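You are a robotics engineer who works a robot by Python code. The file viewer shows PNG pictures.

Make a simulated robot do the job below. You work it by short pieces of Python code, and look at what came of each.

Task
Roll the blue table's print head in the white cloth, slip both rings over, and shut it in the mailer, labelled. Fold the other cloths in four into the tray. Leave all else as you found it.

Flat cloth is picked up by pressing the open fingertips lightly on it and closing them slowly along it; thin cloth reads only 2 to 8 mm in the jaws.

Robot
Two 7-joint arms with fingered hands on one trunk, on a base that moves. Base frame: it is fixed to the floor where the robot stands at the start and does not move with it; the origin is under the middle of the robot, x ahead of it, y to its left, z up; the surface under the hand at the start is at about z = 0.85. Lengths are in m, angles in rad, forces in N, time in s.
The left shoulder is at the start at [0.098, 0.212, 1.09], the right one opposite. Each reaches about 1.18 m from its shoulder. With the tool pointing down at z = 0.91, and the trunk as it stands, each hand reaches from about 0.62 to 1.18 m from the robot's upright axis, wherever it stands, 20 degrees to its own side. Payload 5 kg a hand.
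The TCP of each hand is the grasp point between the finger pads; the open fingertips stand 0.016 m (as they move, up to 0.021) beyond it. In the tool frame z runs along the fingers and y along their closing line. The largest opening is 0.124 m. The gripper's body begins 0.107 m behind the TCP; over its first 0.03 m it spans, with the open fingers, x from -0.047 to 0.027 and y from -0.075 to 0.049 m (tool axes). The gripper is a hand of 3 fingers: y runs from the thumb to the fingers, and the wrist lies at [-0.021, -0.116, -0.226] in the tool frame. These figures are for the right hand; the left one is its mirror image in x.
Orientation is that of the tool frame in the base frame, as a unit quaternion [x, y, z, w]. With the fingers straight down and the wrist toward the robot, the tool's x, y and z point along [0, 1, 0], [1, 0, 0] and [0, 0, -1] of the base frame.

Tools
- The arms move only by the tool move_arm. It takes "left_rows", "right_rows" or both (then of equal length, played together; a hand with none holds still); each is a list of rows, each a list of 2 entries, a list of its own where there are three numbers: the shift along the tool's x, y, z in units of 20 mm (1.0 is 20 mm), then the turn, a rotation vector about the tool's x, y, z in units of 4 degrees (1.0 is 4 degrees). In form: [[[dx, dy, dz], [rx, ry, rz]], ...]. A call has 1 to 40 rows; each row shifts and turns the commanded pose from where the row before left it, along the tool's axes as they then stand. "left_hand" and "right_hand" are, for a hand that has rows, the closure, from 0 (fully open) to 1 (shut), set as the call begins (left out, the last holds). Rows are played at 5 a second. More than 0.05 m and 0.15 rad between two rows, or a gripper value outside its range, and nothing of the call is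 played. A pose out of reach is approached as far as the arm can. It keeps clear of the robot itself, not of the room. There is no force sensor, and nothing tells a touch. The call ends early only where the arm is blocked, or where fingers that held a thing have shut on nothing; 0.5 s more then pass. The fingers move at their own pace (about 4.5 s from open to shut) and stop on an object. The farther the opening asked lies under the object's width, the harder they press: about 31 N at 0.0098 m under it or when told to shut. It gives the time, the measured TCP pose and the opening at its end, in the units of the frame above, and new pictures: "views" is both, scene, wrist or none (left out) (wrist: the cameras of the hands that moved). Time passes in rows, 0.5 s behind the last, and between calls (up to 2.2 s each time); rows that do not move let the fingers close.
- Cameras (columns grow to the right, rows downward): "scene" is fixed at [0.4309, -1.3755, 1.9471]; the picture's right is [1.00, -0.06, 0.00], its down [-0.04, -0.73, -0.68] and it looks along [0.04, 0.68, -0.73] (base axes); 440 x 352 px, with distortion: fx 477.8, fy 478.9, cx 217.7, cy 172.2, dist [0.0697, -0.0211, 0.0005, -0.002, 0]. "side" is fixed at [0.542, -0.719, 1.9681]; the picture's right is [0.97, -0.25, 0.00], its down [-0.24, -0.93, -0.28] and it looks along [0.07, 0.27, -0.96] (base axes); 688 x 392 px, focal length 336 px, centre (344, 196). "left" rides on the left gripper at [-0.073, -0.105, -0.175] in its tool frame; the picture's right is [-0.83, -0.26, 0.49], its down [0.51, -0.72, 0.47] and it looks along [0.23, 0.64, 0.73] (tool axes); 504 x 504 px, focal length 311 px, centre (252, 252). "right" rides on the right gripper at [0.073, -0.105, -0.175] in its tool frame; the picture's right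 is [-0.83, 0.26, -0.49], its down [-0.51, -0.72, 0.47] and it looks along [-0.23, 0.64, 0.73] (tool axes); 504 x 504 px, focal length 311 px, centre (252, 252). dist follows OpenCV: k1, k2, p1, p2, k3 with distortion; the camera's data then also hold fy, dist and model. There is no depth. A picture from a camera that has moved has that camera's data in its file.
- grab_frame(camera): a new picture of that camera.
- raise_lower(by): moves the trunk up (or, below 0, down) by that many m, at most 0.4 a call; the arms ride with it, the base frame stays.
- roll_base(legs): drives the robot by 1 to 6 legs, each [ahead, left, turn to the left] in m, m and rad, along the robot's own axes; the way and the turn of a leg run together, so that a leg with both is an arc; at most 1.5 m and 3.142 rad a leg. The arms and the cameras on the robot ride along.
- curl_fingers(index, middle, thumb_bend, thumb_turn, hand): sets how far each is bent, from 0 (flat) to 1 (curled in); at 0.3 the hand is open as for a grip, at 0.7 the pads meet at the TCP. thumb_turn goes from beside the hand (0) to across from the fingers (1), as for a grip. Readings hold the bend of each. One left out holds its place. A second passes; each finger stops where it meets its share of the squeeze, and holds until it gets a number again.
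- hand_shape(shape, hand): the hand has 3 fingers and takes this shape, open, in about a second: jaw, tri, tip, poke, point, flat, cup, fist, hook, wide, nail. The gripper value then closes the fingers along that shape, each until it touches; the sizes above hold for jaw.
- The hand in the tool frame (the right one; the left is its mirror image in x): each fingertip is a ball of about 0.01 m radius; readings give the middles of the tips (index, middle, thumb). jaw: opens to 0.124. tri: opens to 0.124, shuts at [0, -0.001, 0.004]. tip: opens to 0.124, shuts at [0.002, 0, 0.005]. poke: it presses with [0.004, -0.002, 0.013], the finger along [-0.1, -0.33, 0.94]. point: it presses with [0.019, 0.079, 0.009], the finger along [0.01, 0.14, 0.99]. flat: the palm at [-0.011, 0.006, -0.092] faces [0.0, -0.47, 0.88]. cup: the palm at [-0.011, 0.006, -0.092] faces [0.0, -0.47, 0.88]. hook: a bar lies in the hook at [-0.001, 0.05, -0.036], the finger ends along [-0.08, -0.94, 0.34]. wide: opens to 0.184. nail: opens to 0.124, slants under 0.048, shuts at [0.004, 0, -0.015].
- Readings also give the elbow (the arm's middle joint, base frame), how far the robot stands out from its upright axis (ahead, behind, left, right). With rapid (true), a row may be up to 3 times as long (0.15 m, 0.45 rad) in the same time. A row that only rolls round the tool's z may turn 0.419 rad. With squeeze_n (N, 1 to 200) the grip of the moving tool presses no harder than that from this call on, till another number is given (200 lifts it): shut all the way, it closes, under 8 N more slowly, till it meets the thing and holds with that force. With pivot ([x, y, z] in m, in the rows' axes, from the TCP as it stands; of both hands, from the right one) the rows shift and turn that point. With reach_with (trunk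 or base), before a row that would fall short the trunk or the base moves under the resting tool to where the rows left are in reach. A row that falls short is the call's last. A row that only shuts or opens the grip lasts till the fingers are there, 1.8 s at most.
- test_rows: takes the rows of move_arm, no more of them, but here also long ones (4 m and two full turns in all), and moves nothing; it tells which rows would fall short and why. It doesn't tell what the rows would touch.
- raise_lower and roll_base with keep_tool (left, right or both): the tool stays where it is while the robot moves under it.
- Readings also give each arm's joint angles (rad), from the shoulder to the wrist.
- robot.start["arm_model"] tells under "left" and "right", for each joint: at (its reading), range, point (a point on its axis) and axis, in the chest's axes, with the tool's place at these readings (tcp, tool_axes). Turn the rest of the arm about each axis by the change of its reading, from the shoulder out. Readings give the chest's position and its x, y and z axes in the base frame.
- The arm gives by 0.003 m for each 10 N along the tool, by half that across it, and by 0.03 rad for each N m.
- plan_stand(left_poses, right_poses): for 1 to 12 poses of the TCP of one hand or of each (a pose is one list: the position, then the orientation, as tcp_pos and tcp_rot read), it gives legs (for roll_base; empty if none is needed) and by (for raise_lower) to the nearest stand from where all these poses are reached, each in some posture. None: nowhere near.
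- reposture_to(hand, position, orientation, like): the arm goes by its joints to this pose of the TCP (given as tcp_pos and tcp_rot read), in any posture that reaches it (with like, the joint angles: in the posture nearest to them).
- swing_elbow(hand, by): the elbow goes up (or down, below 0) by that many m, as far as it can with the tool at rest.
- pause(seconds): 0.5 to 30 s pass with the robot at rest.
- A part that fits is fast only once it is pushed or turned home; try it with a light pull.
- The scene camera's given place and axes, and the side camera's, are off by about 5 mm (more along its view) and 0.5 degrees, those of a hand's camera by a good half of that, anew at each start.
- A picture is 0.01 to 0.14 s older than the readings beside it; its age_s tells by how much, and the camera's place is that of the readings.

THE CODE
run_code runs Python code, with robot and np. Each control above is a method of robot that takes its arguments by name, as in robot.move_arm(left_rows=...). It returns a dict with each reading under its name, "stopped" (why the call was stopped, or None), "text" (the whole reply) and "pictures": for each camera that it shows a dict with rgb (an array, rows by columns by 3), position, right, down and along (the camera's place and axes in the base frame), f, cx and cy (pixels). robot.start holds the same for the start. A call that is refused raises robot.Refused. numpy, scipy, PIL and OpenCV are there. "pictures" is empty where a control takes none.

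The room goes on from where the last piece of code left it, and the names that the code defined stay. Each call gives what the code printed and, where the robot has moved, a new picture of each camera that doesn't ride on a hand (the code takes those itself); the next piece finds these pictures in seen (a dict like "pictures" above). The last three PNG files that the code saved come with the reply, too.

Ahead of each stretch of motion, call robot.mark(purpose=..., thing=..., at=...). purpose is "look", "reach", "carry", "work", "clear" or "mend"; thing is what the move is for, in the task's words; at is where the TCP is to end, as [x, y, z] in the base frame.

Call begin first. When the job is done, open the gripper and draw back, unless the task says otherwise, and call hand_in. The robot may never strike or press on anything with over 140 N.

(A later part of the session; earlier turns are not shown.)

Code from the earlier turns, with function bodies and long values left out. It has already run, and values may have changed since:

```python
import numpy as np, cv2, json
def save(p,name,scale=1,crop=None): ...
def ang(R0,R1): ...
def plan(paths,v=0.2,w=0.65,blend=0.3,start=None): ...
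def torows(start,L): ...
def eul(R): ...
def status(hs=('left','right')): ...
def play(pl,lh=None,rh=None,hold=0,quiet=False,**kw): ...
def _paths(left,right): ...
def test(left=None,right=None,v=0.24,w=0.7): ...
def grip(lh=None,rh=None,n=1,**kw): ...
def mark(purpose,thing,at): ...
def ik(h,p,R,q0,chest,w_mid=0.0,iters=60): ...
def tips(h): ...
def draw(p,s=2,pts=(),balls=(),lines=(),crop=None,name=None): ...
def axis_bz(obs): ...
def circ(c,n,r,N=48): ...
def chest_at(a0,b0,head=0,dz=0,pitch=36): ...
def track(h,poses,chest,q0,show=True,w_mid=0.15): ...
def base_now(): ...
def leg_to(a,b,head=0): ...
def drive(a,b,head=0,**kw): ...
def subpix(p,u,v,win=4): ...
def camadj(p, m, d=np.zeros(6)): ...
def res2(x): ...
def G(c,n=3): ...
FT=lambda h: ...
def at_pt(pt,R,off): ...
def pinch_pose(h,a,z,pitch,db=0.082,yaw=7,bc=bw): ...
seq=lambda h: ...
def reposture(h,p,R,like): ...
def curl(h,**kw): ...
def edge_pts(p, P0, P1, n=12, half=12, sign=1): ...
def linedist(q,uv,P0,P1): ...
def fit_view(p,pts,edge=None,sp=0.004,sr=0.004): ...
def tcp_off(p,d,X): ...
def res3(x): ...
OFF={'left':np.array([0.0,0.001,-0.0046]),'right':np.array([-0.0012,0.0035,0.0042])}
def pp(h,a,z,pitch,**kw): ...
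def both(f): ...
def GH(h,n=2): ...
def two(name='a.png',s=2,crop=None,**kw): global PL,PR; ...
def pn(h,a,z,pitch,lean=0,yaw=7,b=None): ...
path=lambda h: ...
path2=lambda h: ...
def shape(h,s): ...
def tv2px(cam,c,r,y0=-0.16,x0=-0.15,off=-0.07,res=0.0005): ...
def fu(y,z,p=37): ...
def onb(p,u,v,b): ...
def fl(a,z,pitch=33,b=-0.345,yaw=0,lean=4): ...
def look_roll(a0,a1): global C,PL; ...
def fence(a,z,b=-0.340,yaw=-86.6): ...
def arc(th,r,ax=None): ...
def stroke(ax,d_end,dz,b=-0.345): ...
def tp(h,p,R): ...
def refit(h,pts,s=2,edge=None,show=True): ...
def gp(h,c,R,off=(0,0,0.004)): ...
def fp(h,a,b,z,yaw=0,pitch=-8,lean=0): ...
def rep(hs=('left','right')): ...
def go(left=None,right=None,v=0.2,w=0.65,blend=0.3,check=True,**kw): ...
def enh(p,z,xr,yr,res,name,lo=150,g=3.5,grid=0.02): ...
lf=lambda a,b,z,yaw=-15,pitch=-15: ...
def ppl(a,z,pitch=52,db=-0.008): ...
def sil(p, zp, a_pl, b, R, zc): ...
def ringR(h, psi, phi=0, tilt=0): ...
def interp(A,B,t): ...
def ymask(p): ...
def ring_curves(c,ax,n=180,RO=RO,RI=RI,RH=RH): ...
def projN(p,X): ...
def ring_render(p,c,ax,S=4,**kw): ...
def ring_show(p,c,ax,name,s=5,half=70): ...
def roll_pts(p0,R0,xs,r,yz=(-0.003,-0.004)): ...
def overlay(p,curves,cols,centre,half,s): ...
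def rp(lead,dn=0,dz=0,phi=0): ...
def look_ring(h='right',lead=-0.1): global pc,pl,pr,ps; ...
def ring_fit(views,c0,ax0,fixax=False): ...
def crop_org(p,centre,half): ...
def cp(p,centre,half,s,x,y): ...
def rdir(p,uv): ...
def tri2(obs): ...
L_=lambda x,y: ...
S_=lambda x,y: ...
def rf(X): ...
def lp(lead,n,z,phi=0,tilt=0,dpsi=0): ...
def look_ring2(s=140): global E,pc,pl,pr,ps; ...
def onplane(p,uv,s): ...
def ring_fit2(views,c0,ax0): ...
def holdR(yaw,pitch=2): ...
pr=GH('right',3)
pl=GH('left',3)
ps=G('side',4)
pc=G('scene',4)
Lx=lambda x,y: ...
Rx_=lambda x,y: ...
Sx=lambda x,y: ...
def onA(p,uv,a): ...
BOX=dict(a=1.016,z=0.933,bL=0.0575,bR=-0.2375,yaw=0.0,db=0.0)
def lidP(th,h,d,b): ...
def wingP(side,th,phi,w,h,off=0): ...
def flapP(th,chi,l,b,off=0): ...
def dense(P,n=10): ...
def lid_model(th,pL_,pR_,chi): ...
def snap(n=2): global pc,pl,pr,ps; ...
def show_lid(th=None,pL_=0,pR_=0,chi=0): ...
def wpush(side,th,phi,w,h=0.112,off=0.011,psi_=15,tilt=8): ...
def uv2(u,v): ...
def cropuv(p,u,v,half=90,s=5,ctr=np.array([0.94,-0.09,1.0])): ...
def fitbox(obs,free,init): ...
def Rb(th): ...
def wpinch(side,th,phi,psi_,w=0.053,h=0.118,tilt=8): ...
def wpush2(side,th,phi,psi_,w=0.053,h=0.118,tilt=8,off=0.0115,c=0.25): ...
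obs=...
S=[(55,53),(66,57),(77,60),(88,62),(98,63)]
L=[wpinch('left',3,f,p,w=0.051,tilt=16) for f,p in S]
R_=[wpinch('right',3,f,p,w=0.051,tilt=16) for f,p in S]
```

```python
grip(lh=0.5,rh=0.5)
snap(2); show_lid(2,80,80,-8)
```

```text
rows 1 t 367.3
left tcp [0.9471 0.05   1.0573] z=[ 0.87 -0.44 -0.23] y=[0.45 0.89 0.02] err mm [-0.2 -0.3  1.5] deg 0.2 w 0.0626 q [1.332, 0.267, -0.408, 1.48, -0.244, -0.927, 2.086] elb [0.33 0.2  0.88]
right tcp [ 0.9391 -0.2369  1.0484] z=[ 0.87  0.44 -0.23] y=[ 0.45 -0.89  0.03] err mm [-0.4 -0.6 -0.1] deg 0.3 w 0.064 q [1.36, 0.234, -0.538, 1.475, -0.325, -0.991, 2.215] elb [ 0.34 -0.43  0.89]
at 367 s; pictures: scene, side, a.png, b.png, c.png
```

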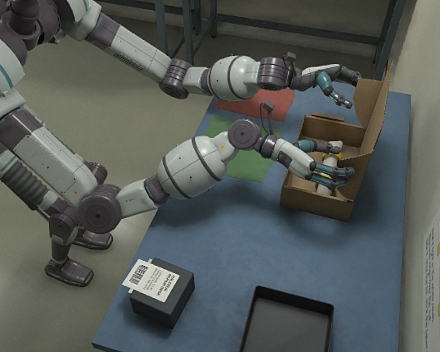

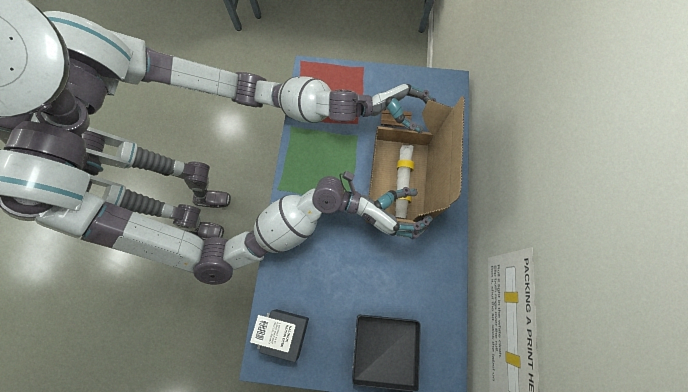

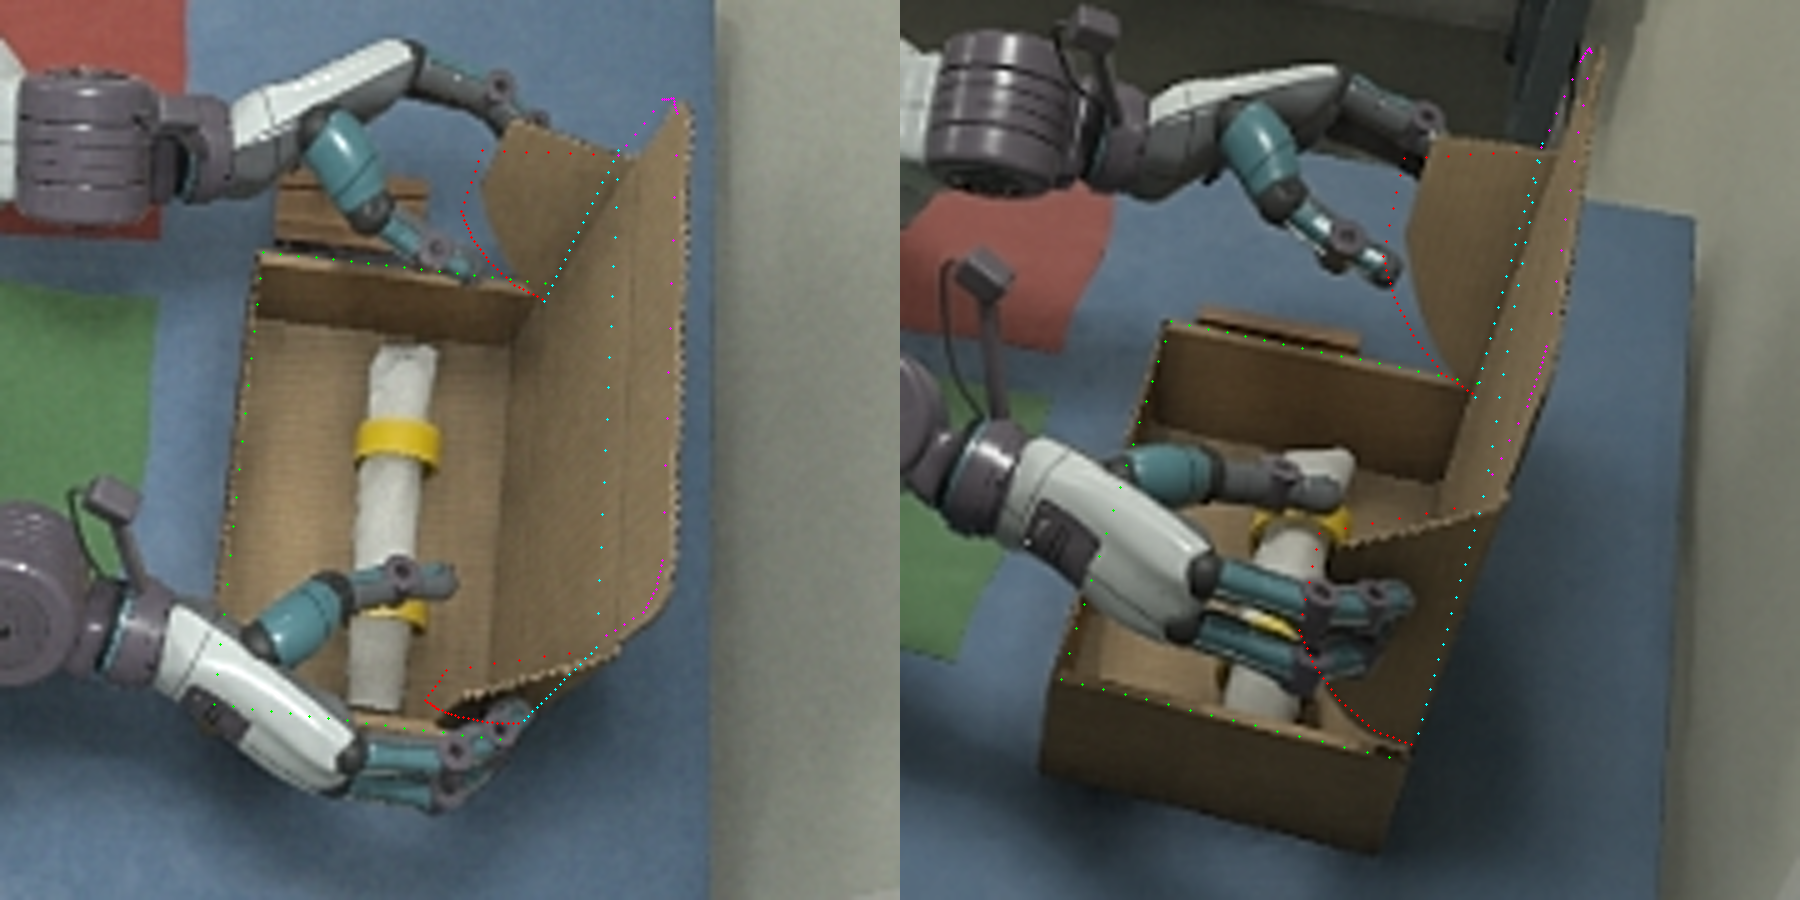

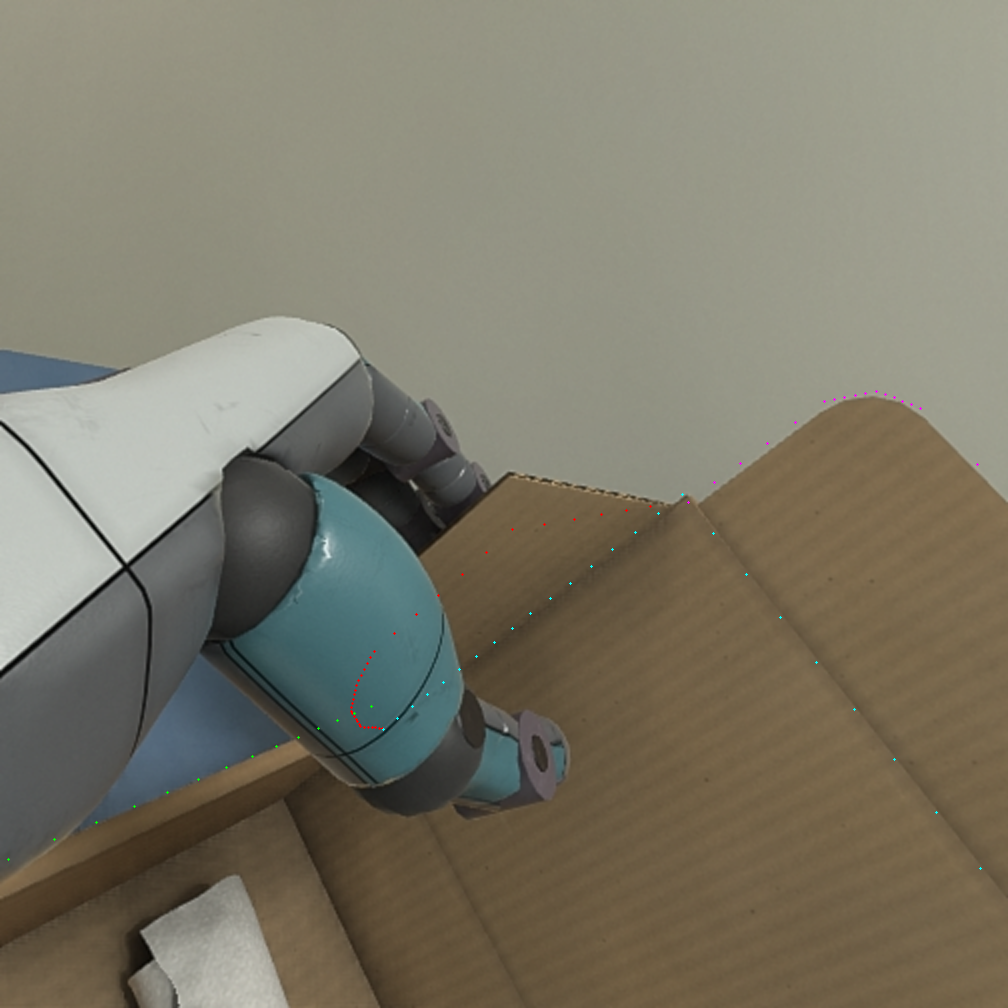

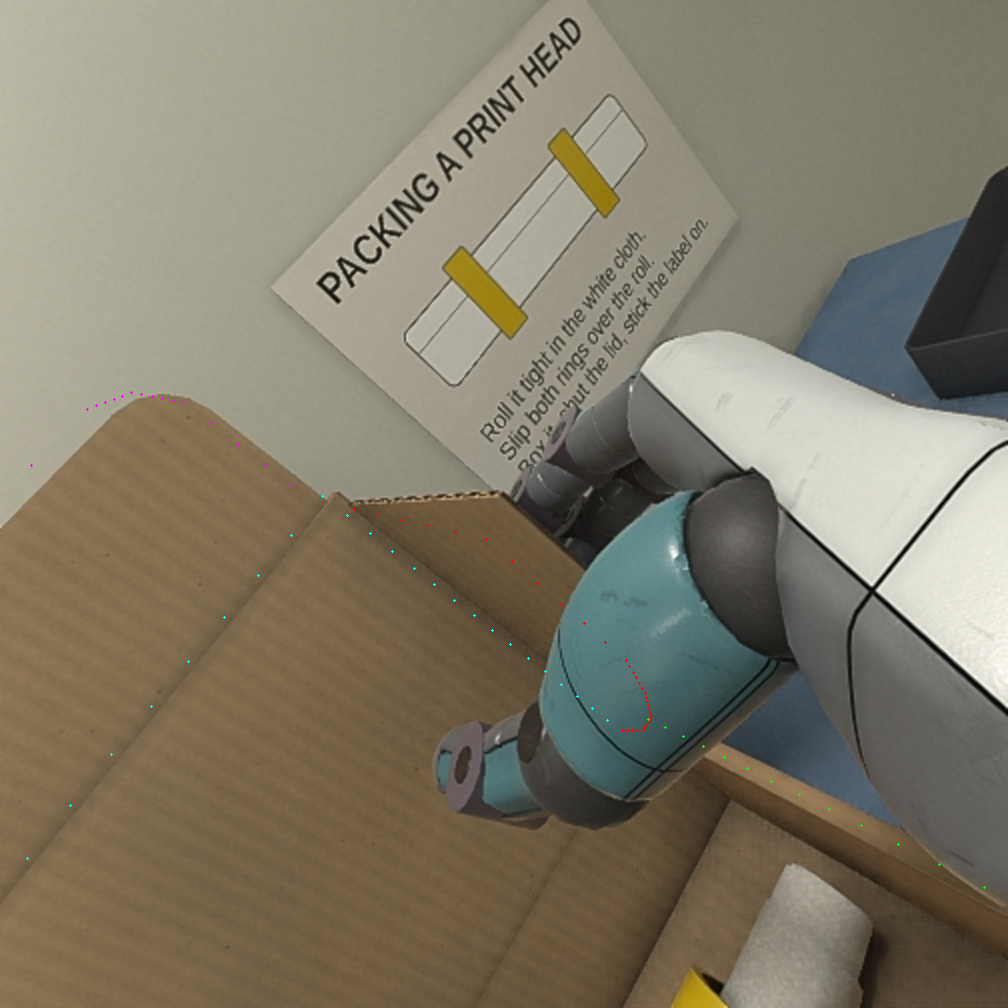

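```python
obs=[(pl,'wL',uv2(511,473)),(pl,'lL',uv2(690,496)),(pr,'wR',uv2(502,491)),(pr,'lR',uv2(336,491)),
     (ps,'cL',cropuv(ps,257,251)),(pc,'cL',cropuv(pc,1166-900,319)),(pc,'cR',cropuv(pc,1050-900,678)),(ps,'hL',cropuv(ps,541,294)),(pc,'hL',cropuv(pc,1473-900,388)),(pc,'lR',cropuv(pc,1505-900,500)),
     (ps,'wL',cropuv(ps,514,119)),(pc,'wL',cropuv(pc,1436-900,139)),(ps,'wR',cropuv(ps,465,693)),(pc,'wR',cropuv(pc,1335-900,548))]
f=fitbox(obs,['a','db','yaw','th','pL','pR'],dict(th=0,pL=63,pR=63))
def wing_gap(side,th,phi):
    o=wingP(side,th,phi,0,0,0); ew=wingP(side,th,phi,1,0,0)-o; eh=wingP(side,th,phi,0,1,0)-o; en=wingP(side,th,phi,0,0,1)-o
    return np.round([[(t+OFF[side]-o)@e for e in(ew,eh,en)] for t in tips(side)],4)
old=dict(BOX); BOX.update({k:f[k] for k in('a','db','yaw')})
print(wing_gap('left',f['th'],f['pL'])); print(wing_gap('right',f['th'],f['pR']))
save(pl,'a.png',5,(190,200,330,320)); save(pr,'b.png',5,(190,200,330,320))
```

```text
{'a': np.float64(1.0005), 'db': np.float64(-0.0036), 'yaw': np.float64(-1.5727), 'th': np.float64(-1.9557), 'pL': np.float64(62.3079), 'pR': np.float64(69.3193)} res mm [ 0.1 -0.3  0.4  0.9 -4.4  0.4 -5.8  0.6  1.3 -0.5  0.3 -0.5  1.3 -1.7
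 -0.8  3.6 -1.9  4.2 -2.3  0.9 -1.5  0.1  0.2 -1.3 -1.   1.6  0.2  0.9]
[[ 0.0471  0.126   0.0089]
 [ 0.0516  0.1035  0.0088]
 [ 0.0476  0.1155 -0.0741]]
[[ 0.0408  0.1253  0.0149]
 [ 0.0459  0.1016  0.0144]
 [ 0.0555  0.1137 -0.0688]]
at 367 s; pictures: a.png, b.png
```

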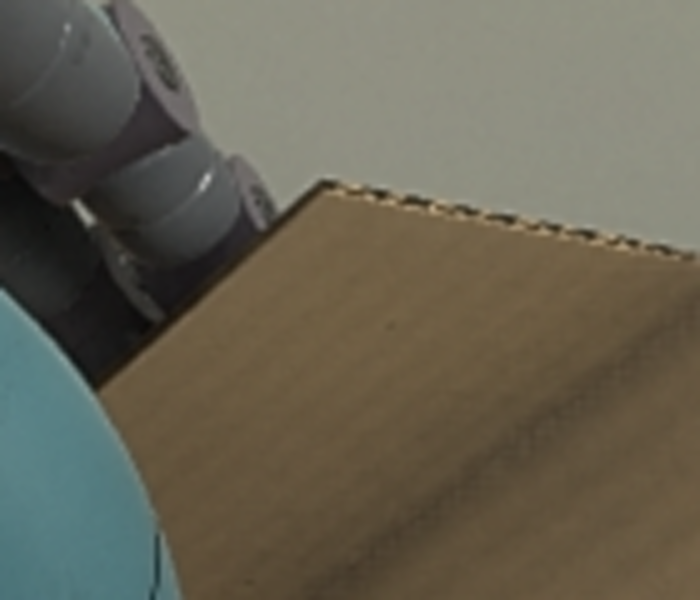

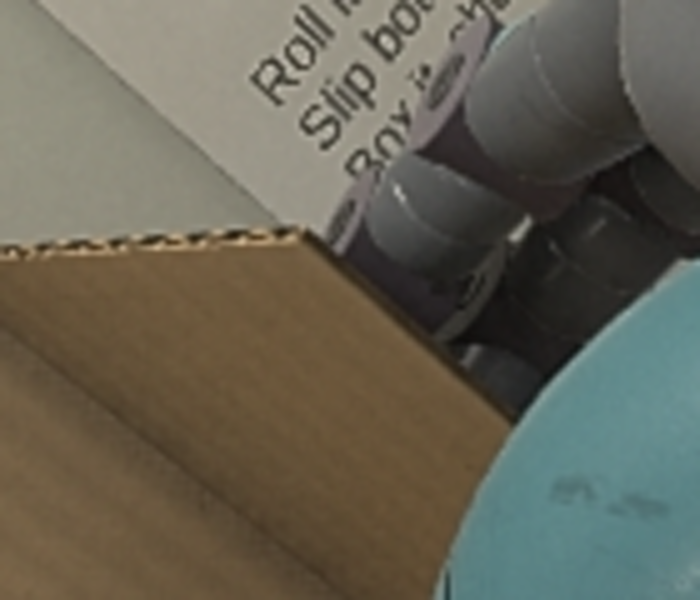

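```python
BOX.update(a=1.0015,db=-0.003,yaw=-1.5)
S=[(80,61),(95,59),(110,57),(123,55)]
L=[wpush2('left',0,f,p,w=0.049,tilt=16,c=0.5) for f,p in S]; R_=[wpush2('right',0,f,p,w=0.049,tilt=16,c=0.5) for f,p in S]
mark('work','mailer lid wings',R_[-1][0])
go(left=L,right=R_,v=0.045,w=0.3)
snap(1); show_lid(0,118,118,-8)
```

```text
rows 8 t 369.6
left tcp [0.9306 0.0059 1.0622] z=[ 0.79 -0.55 -0.28] y=[ 0.57  0.82 -0.  ] err mm [-0.7 -0.2  2. ] deg 0.3 w 0.0612 q [1.349, 0.288, -0.445, 1.529, -0.065, -0.958, 1.977] elb [0.33 0.2  0.89]
right tcp [ 0.922  -0.1948  1.0535] z=[ 0.79  0.55 -0.27] y=[ 0.57 -0.82 -0.  ] err mm [-0.5 -0.8  0.6] deg 0.2 w 0.0628 q [1.375, 0.25, -0.562, 1.525, -0.145, -0.998, 2.1] elb [ 0.34 -0.44  0.89]
at 370 s; pictures: scene, side, a.png, b.png, c.png
```

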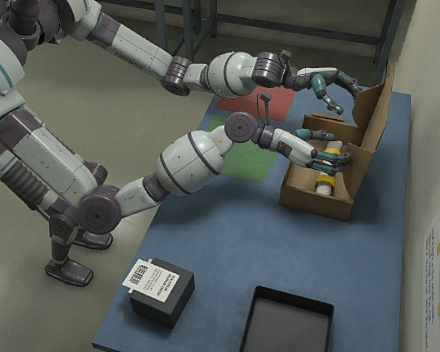

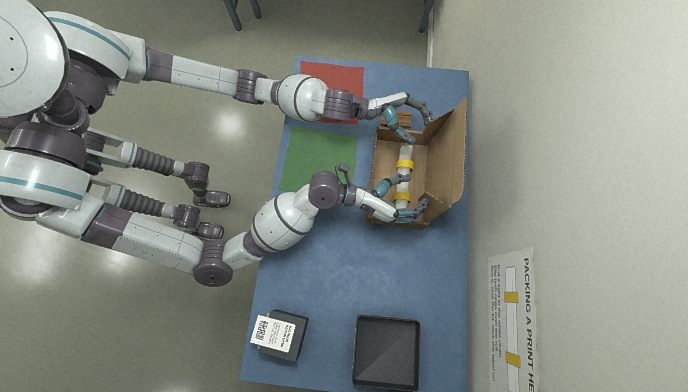

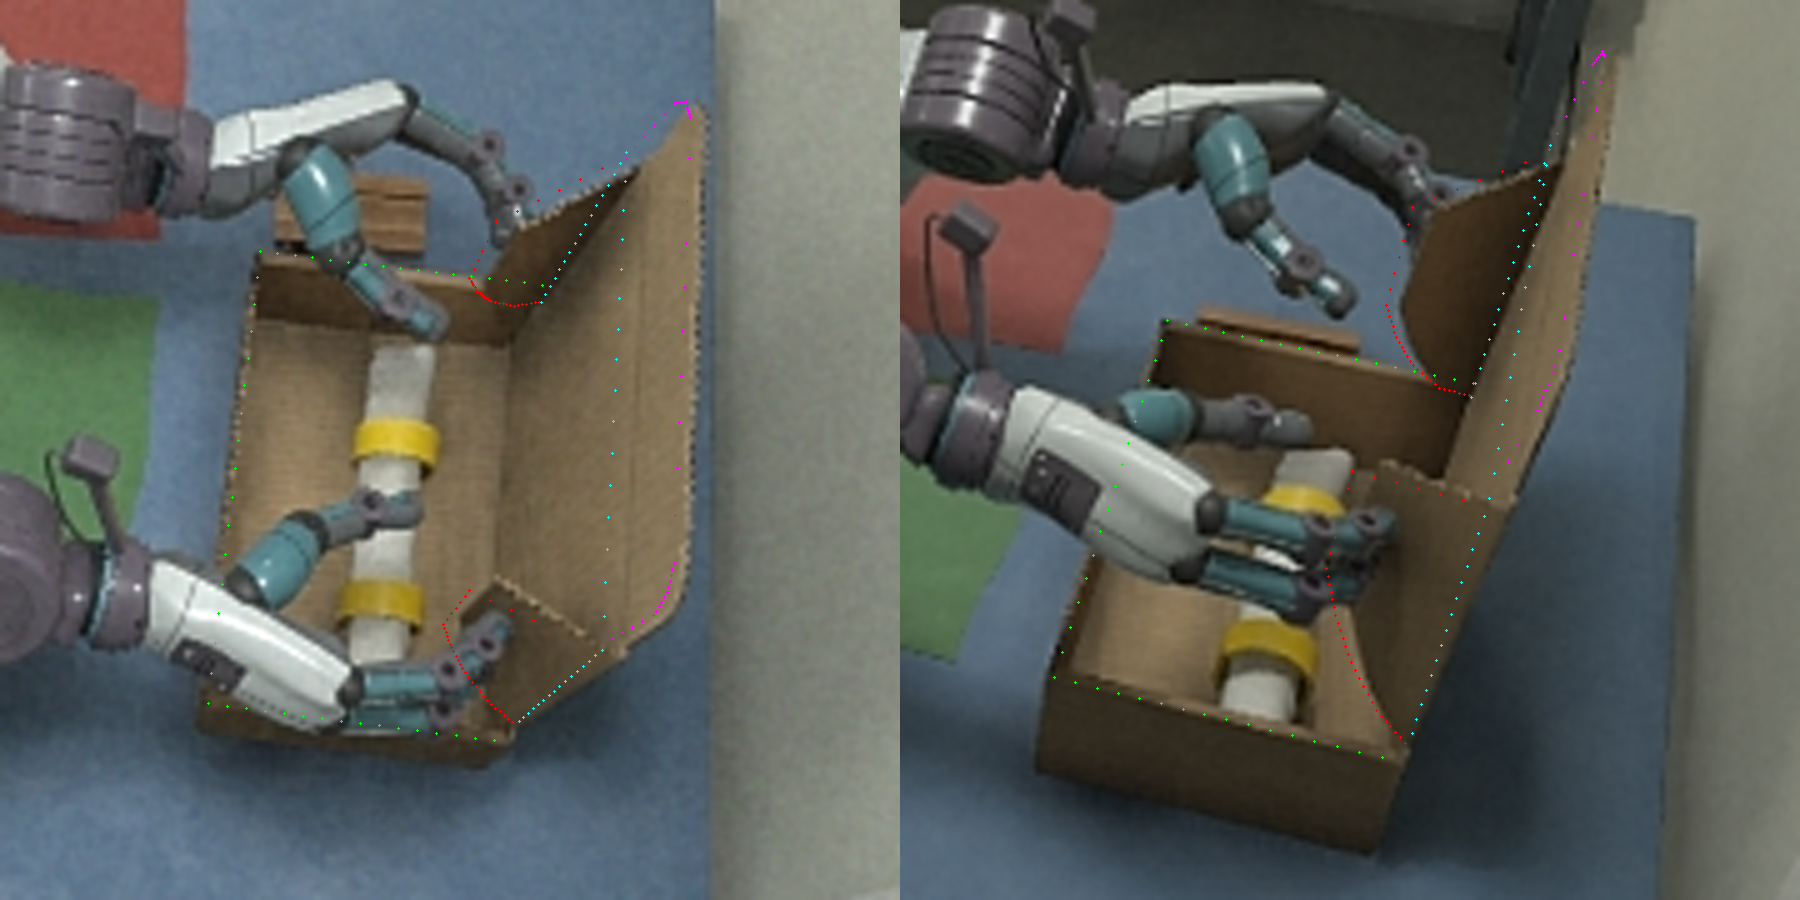

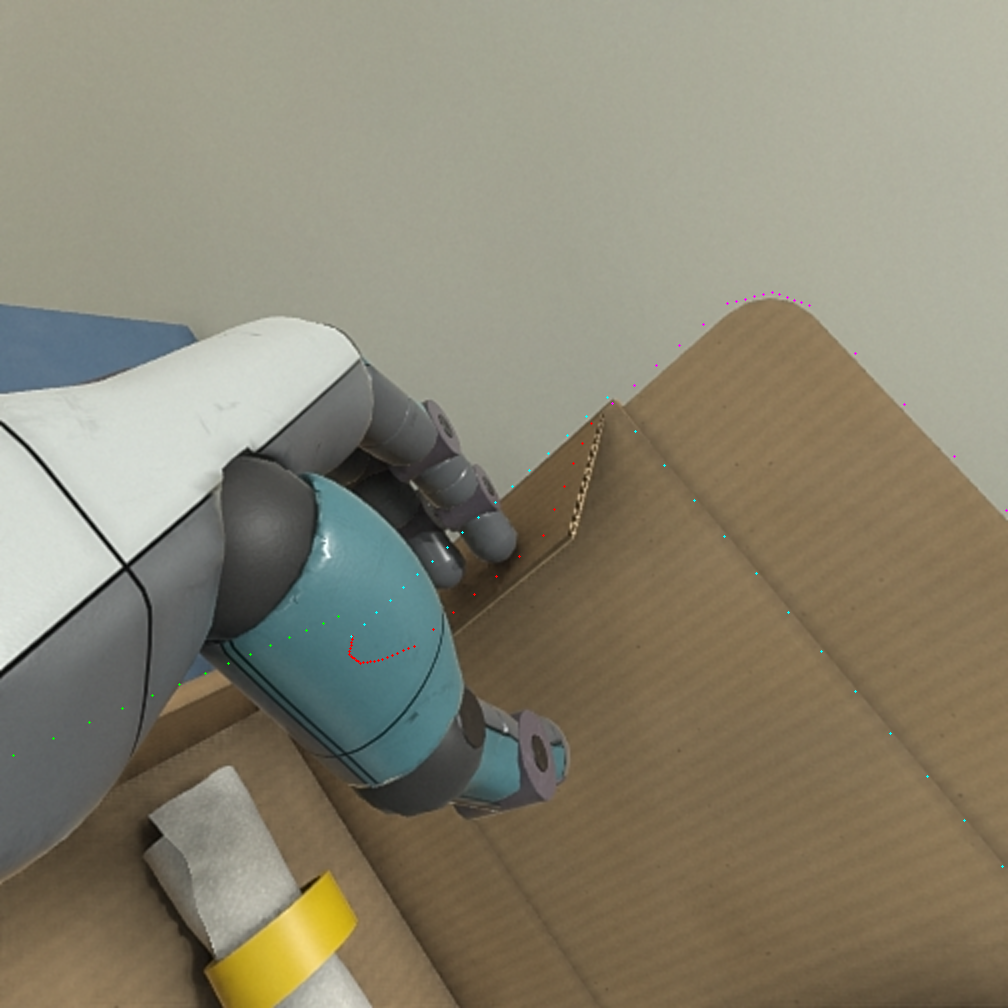

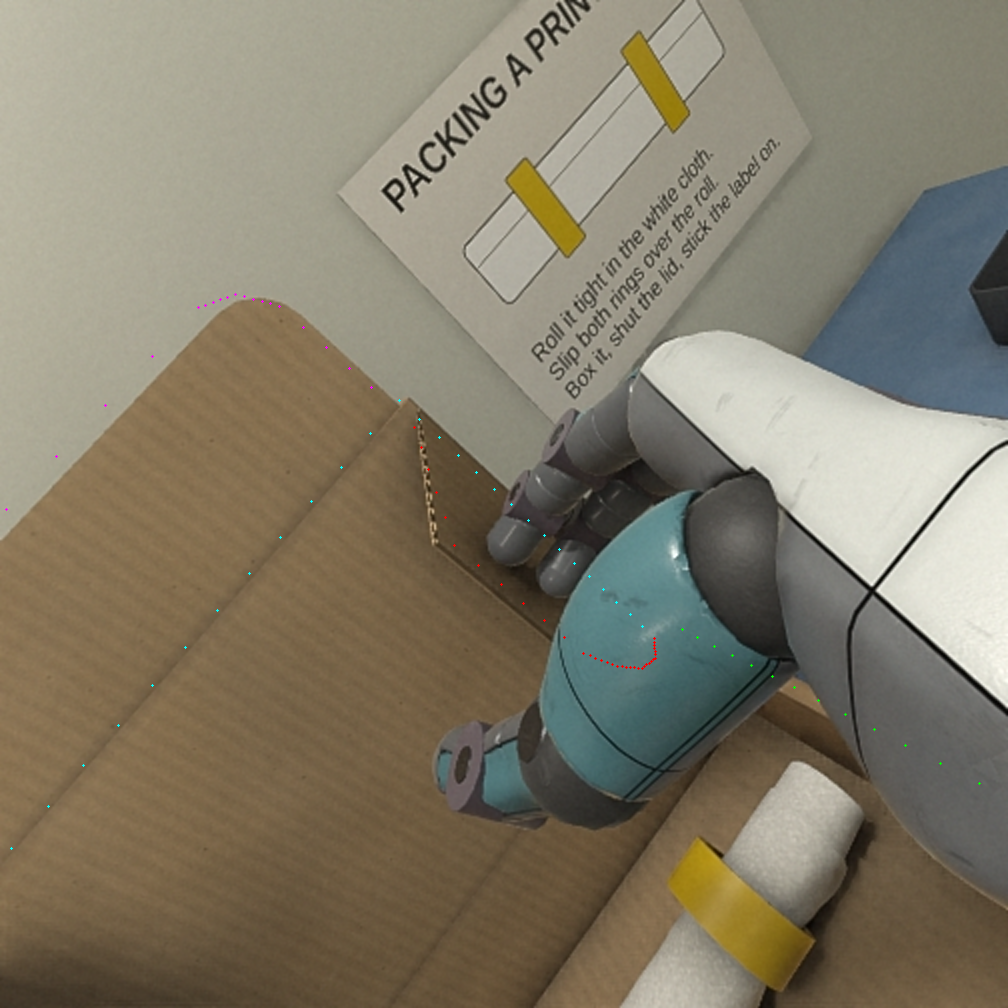

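```python
obs=[(pl,'wL',uv2(572,537)),(pl,'lL',uv2(612,400)),(pr,'wR',uv2(435,544)),(pr,'lR',uv2(409,399)),(ps,'wR',cropuv(ps,496,579)),(pc,'wR',cropuv(pc,1386-900,461)),(pc,'wL',cropuv(pc,1436-900,209)),(pc,'lR',cropuv(pc,1515-900,501))]
f=fitbox(obs,['th','pL','pR'],dict(th=0,pL=120,pR=120))
S=[(108,57),(92,58),(74,58)]
L=[wpush2('left',0,f,p,w=0.049,tilt=16,c=0.5) for f,p in S]; R_=[wpush2('right',0,f,p,w=0.049,tilt=16,c=0.5) for f,p in S]
mark('clear','mailer lid wings',R_[-1][0])
go(left=L,right=R_,v=0.06,w=0.3)
snap(2); show_lid(-1,90,90,-8)
```

```text
{'th': np.float64(-3.4214), 'pL': np.float64(122.541), 'pR': np.float64(123.6847)} res mm [-0.1 -0.8  0.9 -0.7 -4.   0.1 -7.2  0.4 -0.2  0.6 -2.3  1.6 -0.9  1.5
 -0.9  1.4]
rows 5 t 371.3
left tcp [0.9377 0.0459 1.0615] z=[ 0.81 -0.51 -0.28] y=[ 0.53  0.85 -0.  ] err mm [ 0.1 -0.3  1.3] deg 0.2 w 0.062 q [1.347, 0.321, -0.424, 1.513, -0.068, -0.949, 1.99] elb [0.33 0.22 0.89]
right tcp [ 0.9261 -0.2345  1.0526] z=[ 0.82  0.51 -0.27] y=[ 0.53 -0.85  0.  ] err mm [-0.4 -0.1 -0.3] deg 0.2 w 0.0636 q [1.367, 0.281, -0.539, 1.529, -0.155, -1.004, 2.114] elb [ 0.33 -0.46  0.89]
at 371 s; pictures: scene, side, a.png, b.png, c.png
```

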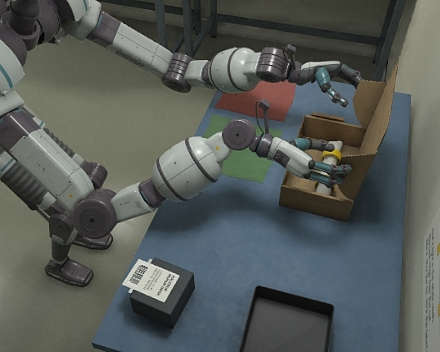

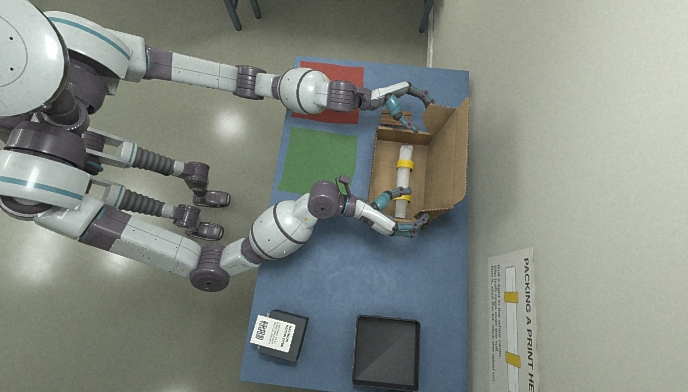

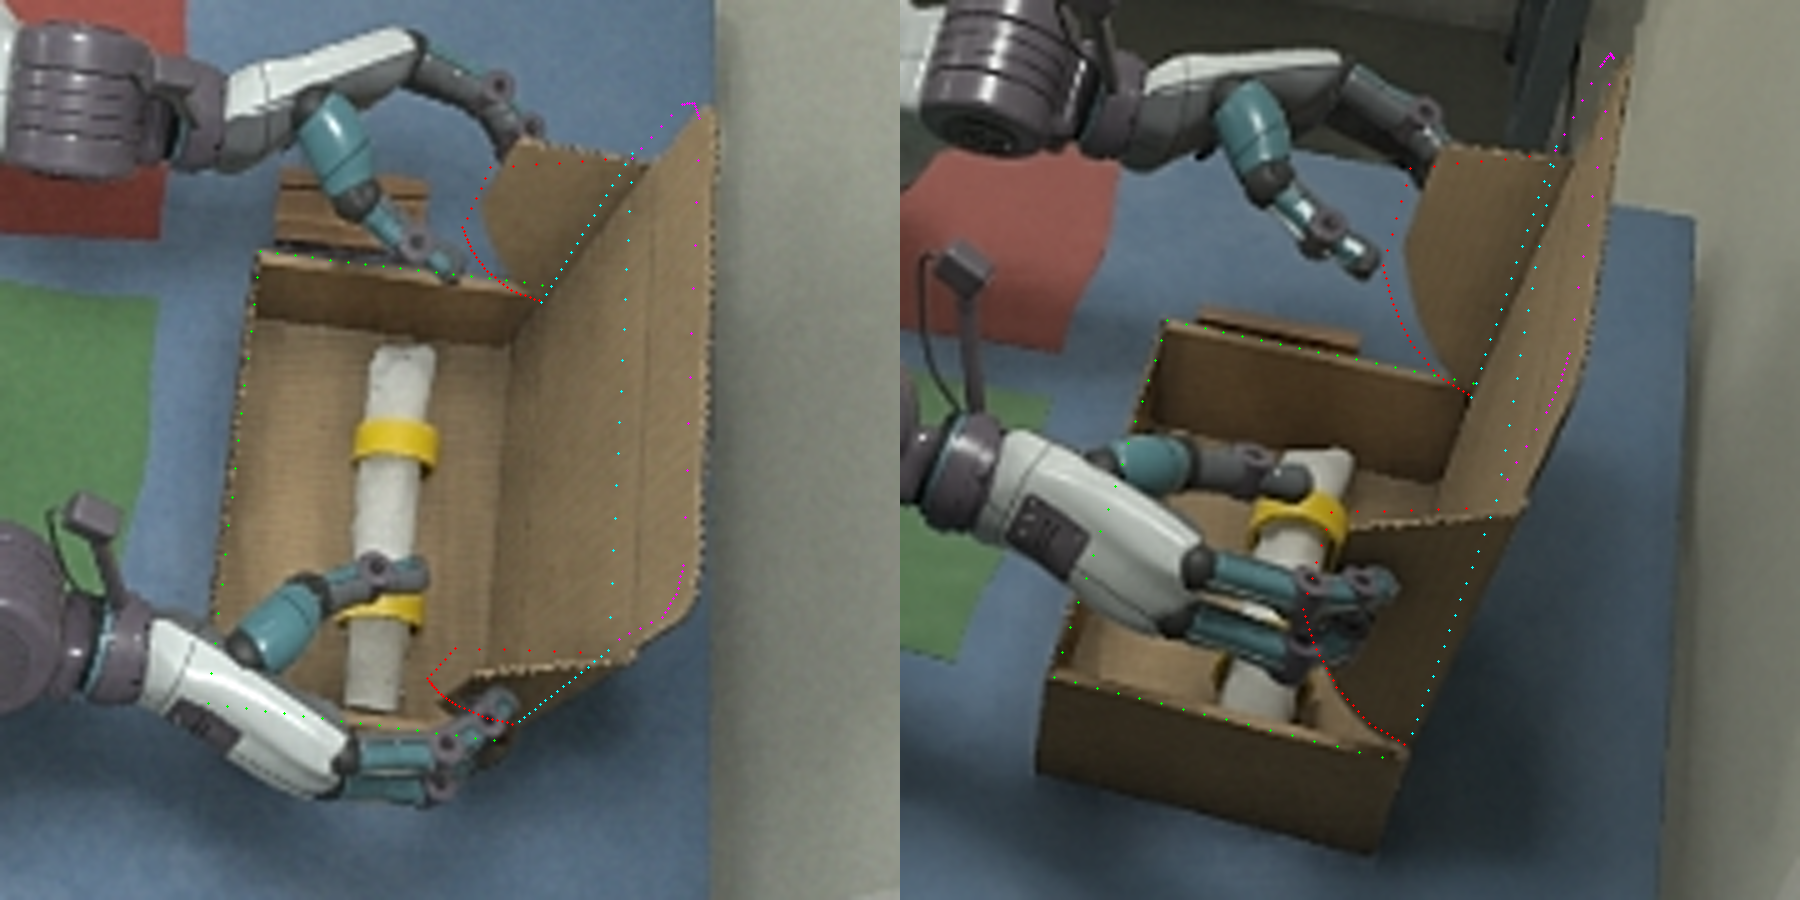

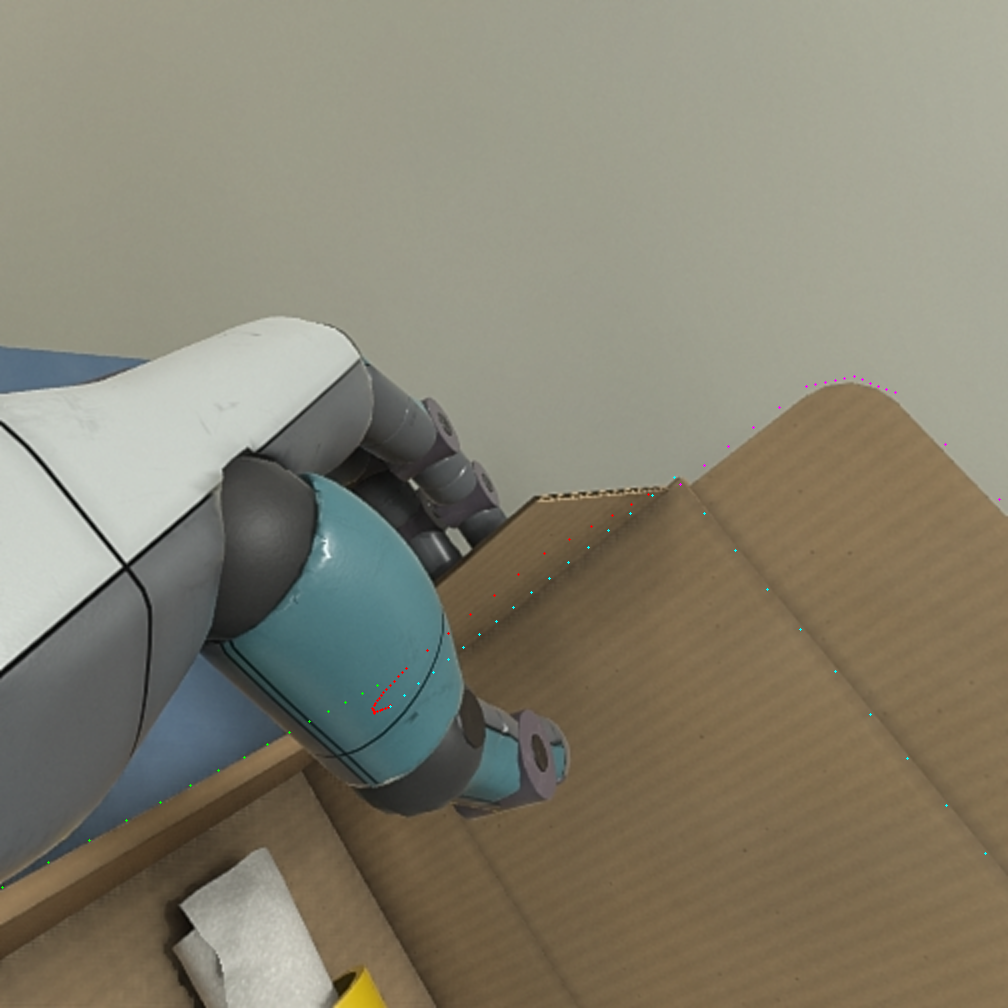

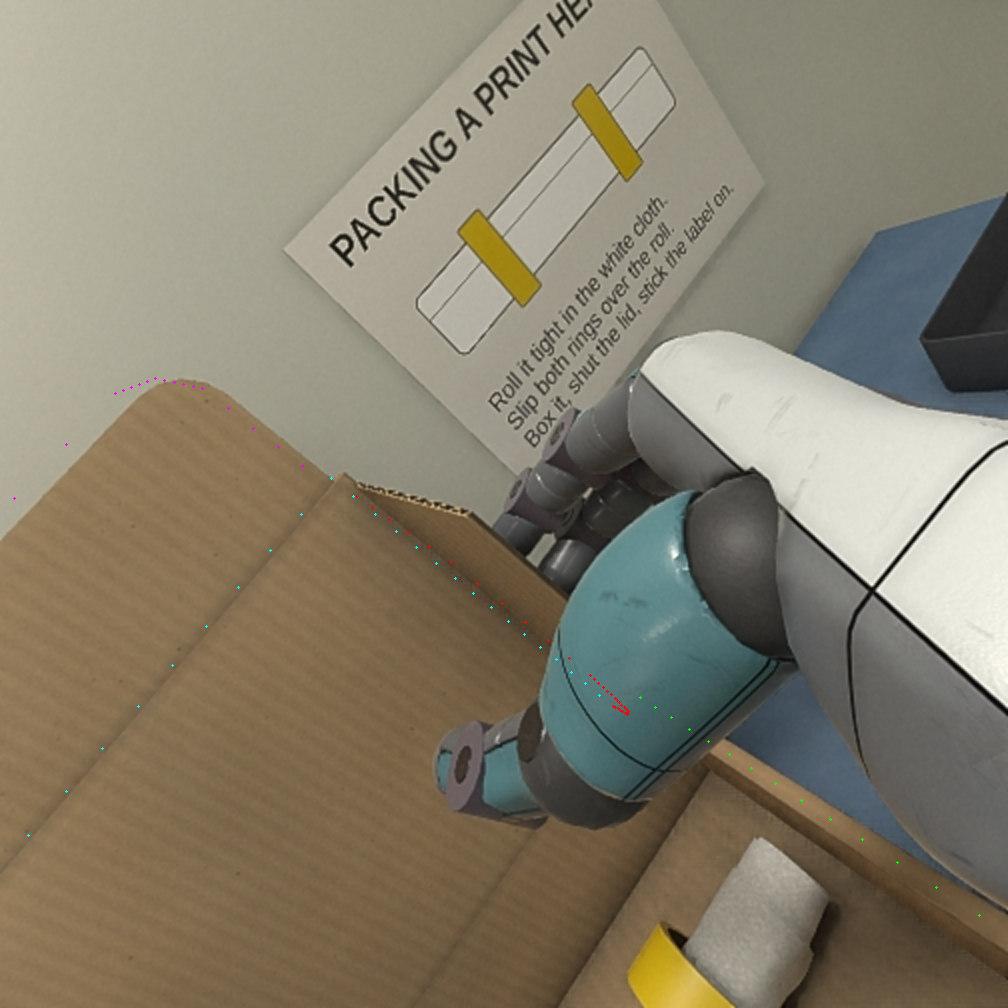

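```python
obs=[(pl,'wL',uv2(538,497)),(pl,'lL',uv2(681,477)),(pr,'wR',uv2(468,512)),(pr,'lR',uv2(346,473)),(ps,'wR',cropuv(ps,473,675)),(ps,'wL',cropuv(ps,518,139)),(pc,'wL',cropuv(pc,1439-900,147)),(pc,'lR',cropuv(pc,1524-900,503))]
f=fitbox(obs,['th','pL','pR'],dict(th=0,pL=80,pR=80))
print(wing_gap('left',f['th'],f['pL'])); print(wing_gap('right',f['th'],f['pR']))
grip(lh=0.05,rh=0.05)
snap(2); show_lid(-5,65,65,0)
```

```text
{'th': np.float64(-4.541), 'pL': np.float64(75.1386), 'pR': np.float64(77.5094)} res mm [-1.3 -0.3 -0.5 -0.3 -2.9 -0.3 -8.2  1.5  1.5  1.1 -1.9 -0.3 -0.7  0.4
 -1.5  1.5]
[[ 0.0543  0.1279  0.0082]
 [ 0.0594  0.1029  0.0101]
 [ 0.0804  0.116  -0.0697]]
[[ 0.0545  0.126   0.0144]
 [ 0.0591  0.101   0.0134]
 [ 0.0871  0.1139 -0.0651]]
rows 1 t 372.7
left tcp [0.9376 0.0456 1.0617] z=[ 0.81 -0.51 -0.28] y=[ 0.53  0.85 -0.  ] err mm [ 0.1 -0.7  1.5] deg 0.2 w 0.1164 q [1.347, 0.319, -0.426, 1.513, -0.068, -0.949, 1.99] elb [0.33 0.22 0.89]
right tcp [ 0.926  -0.2345  1.0527] z=[ 0.82  0.51 -0.27] y=[ 0.53 -0.85  0.  ] err mm [-0.5 -0.2 -0.2] deg 0.2 w 0.1148 q [1.367, 0.283, -0.539, 1.529, -0.155, -1.004, 2.114] elb [ 0.33 -0.46  0.89]
at 373 s; pictures: scene, side, a.png, b.png, c.png
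```

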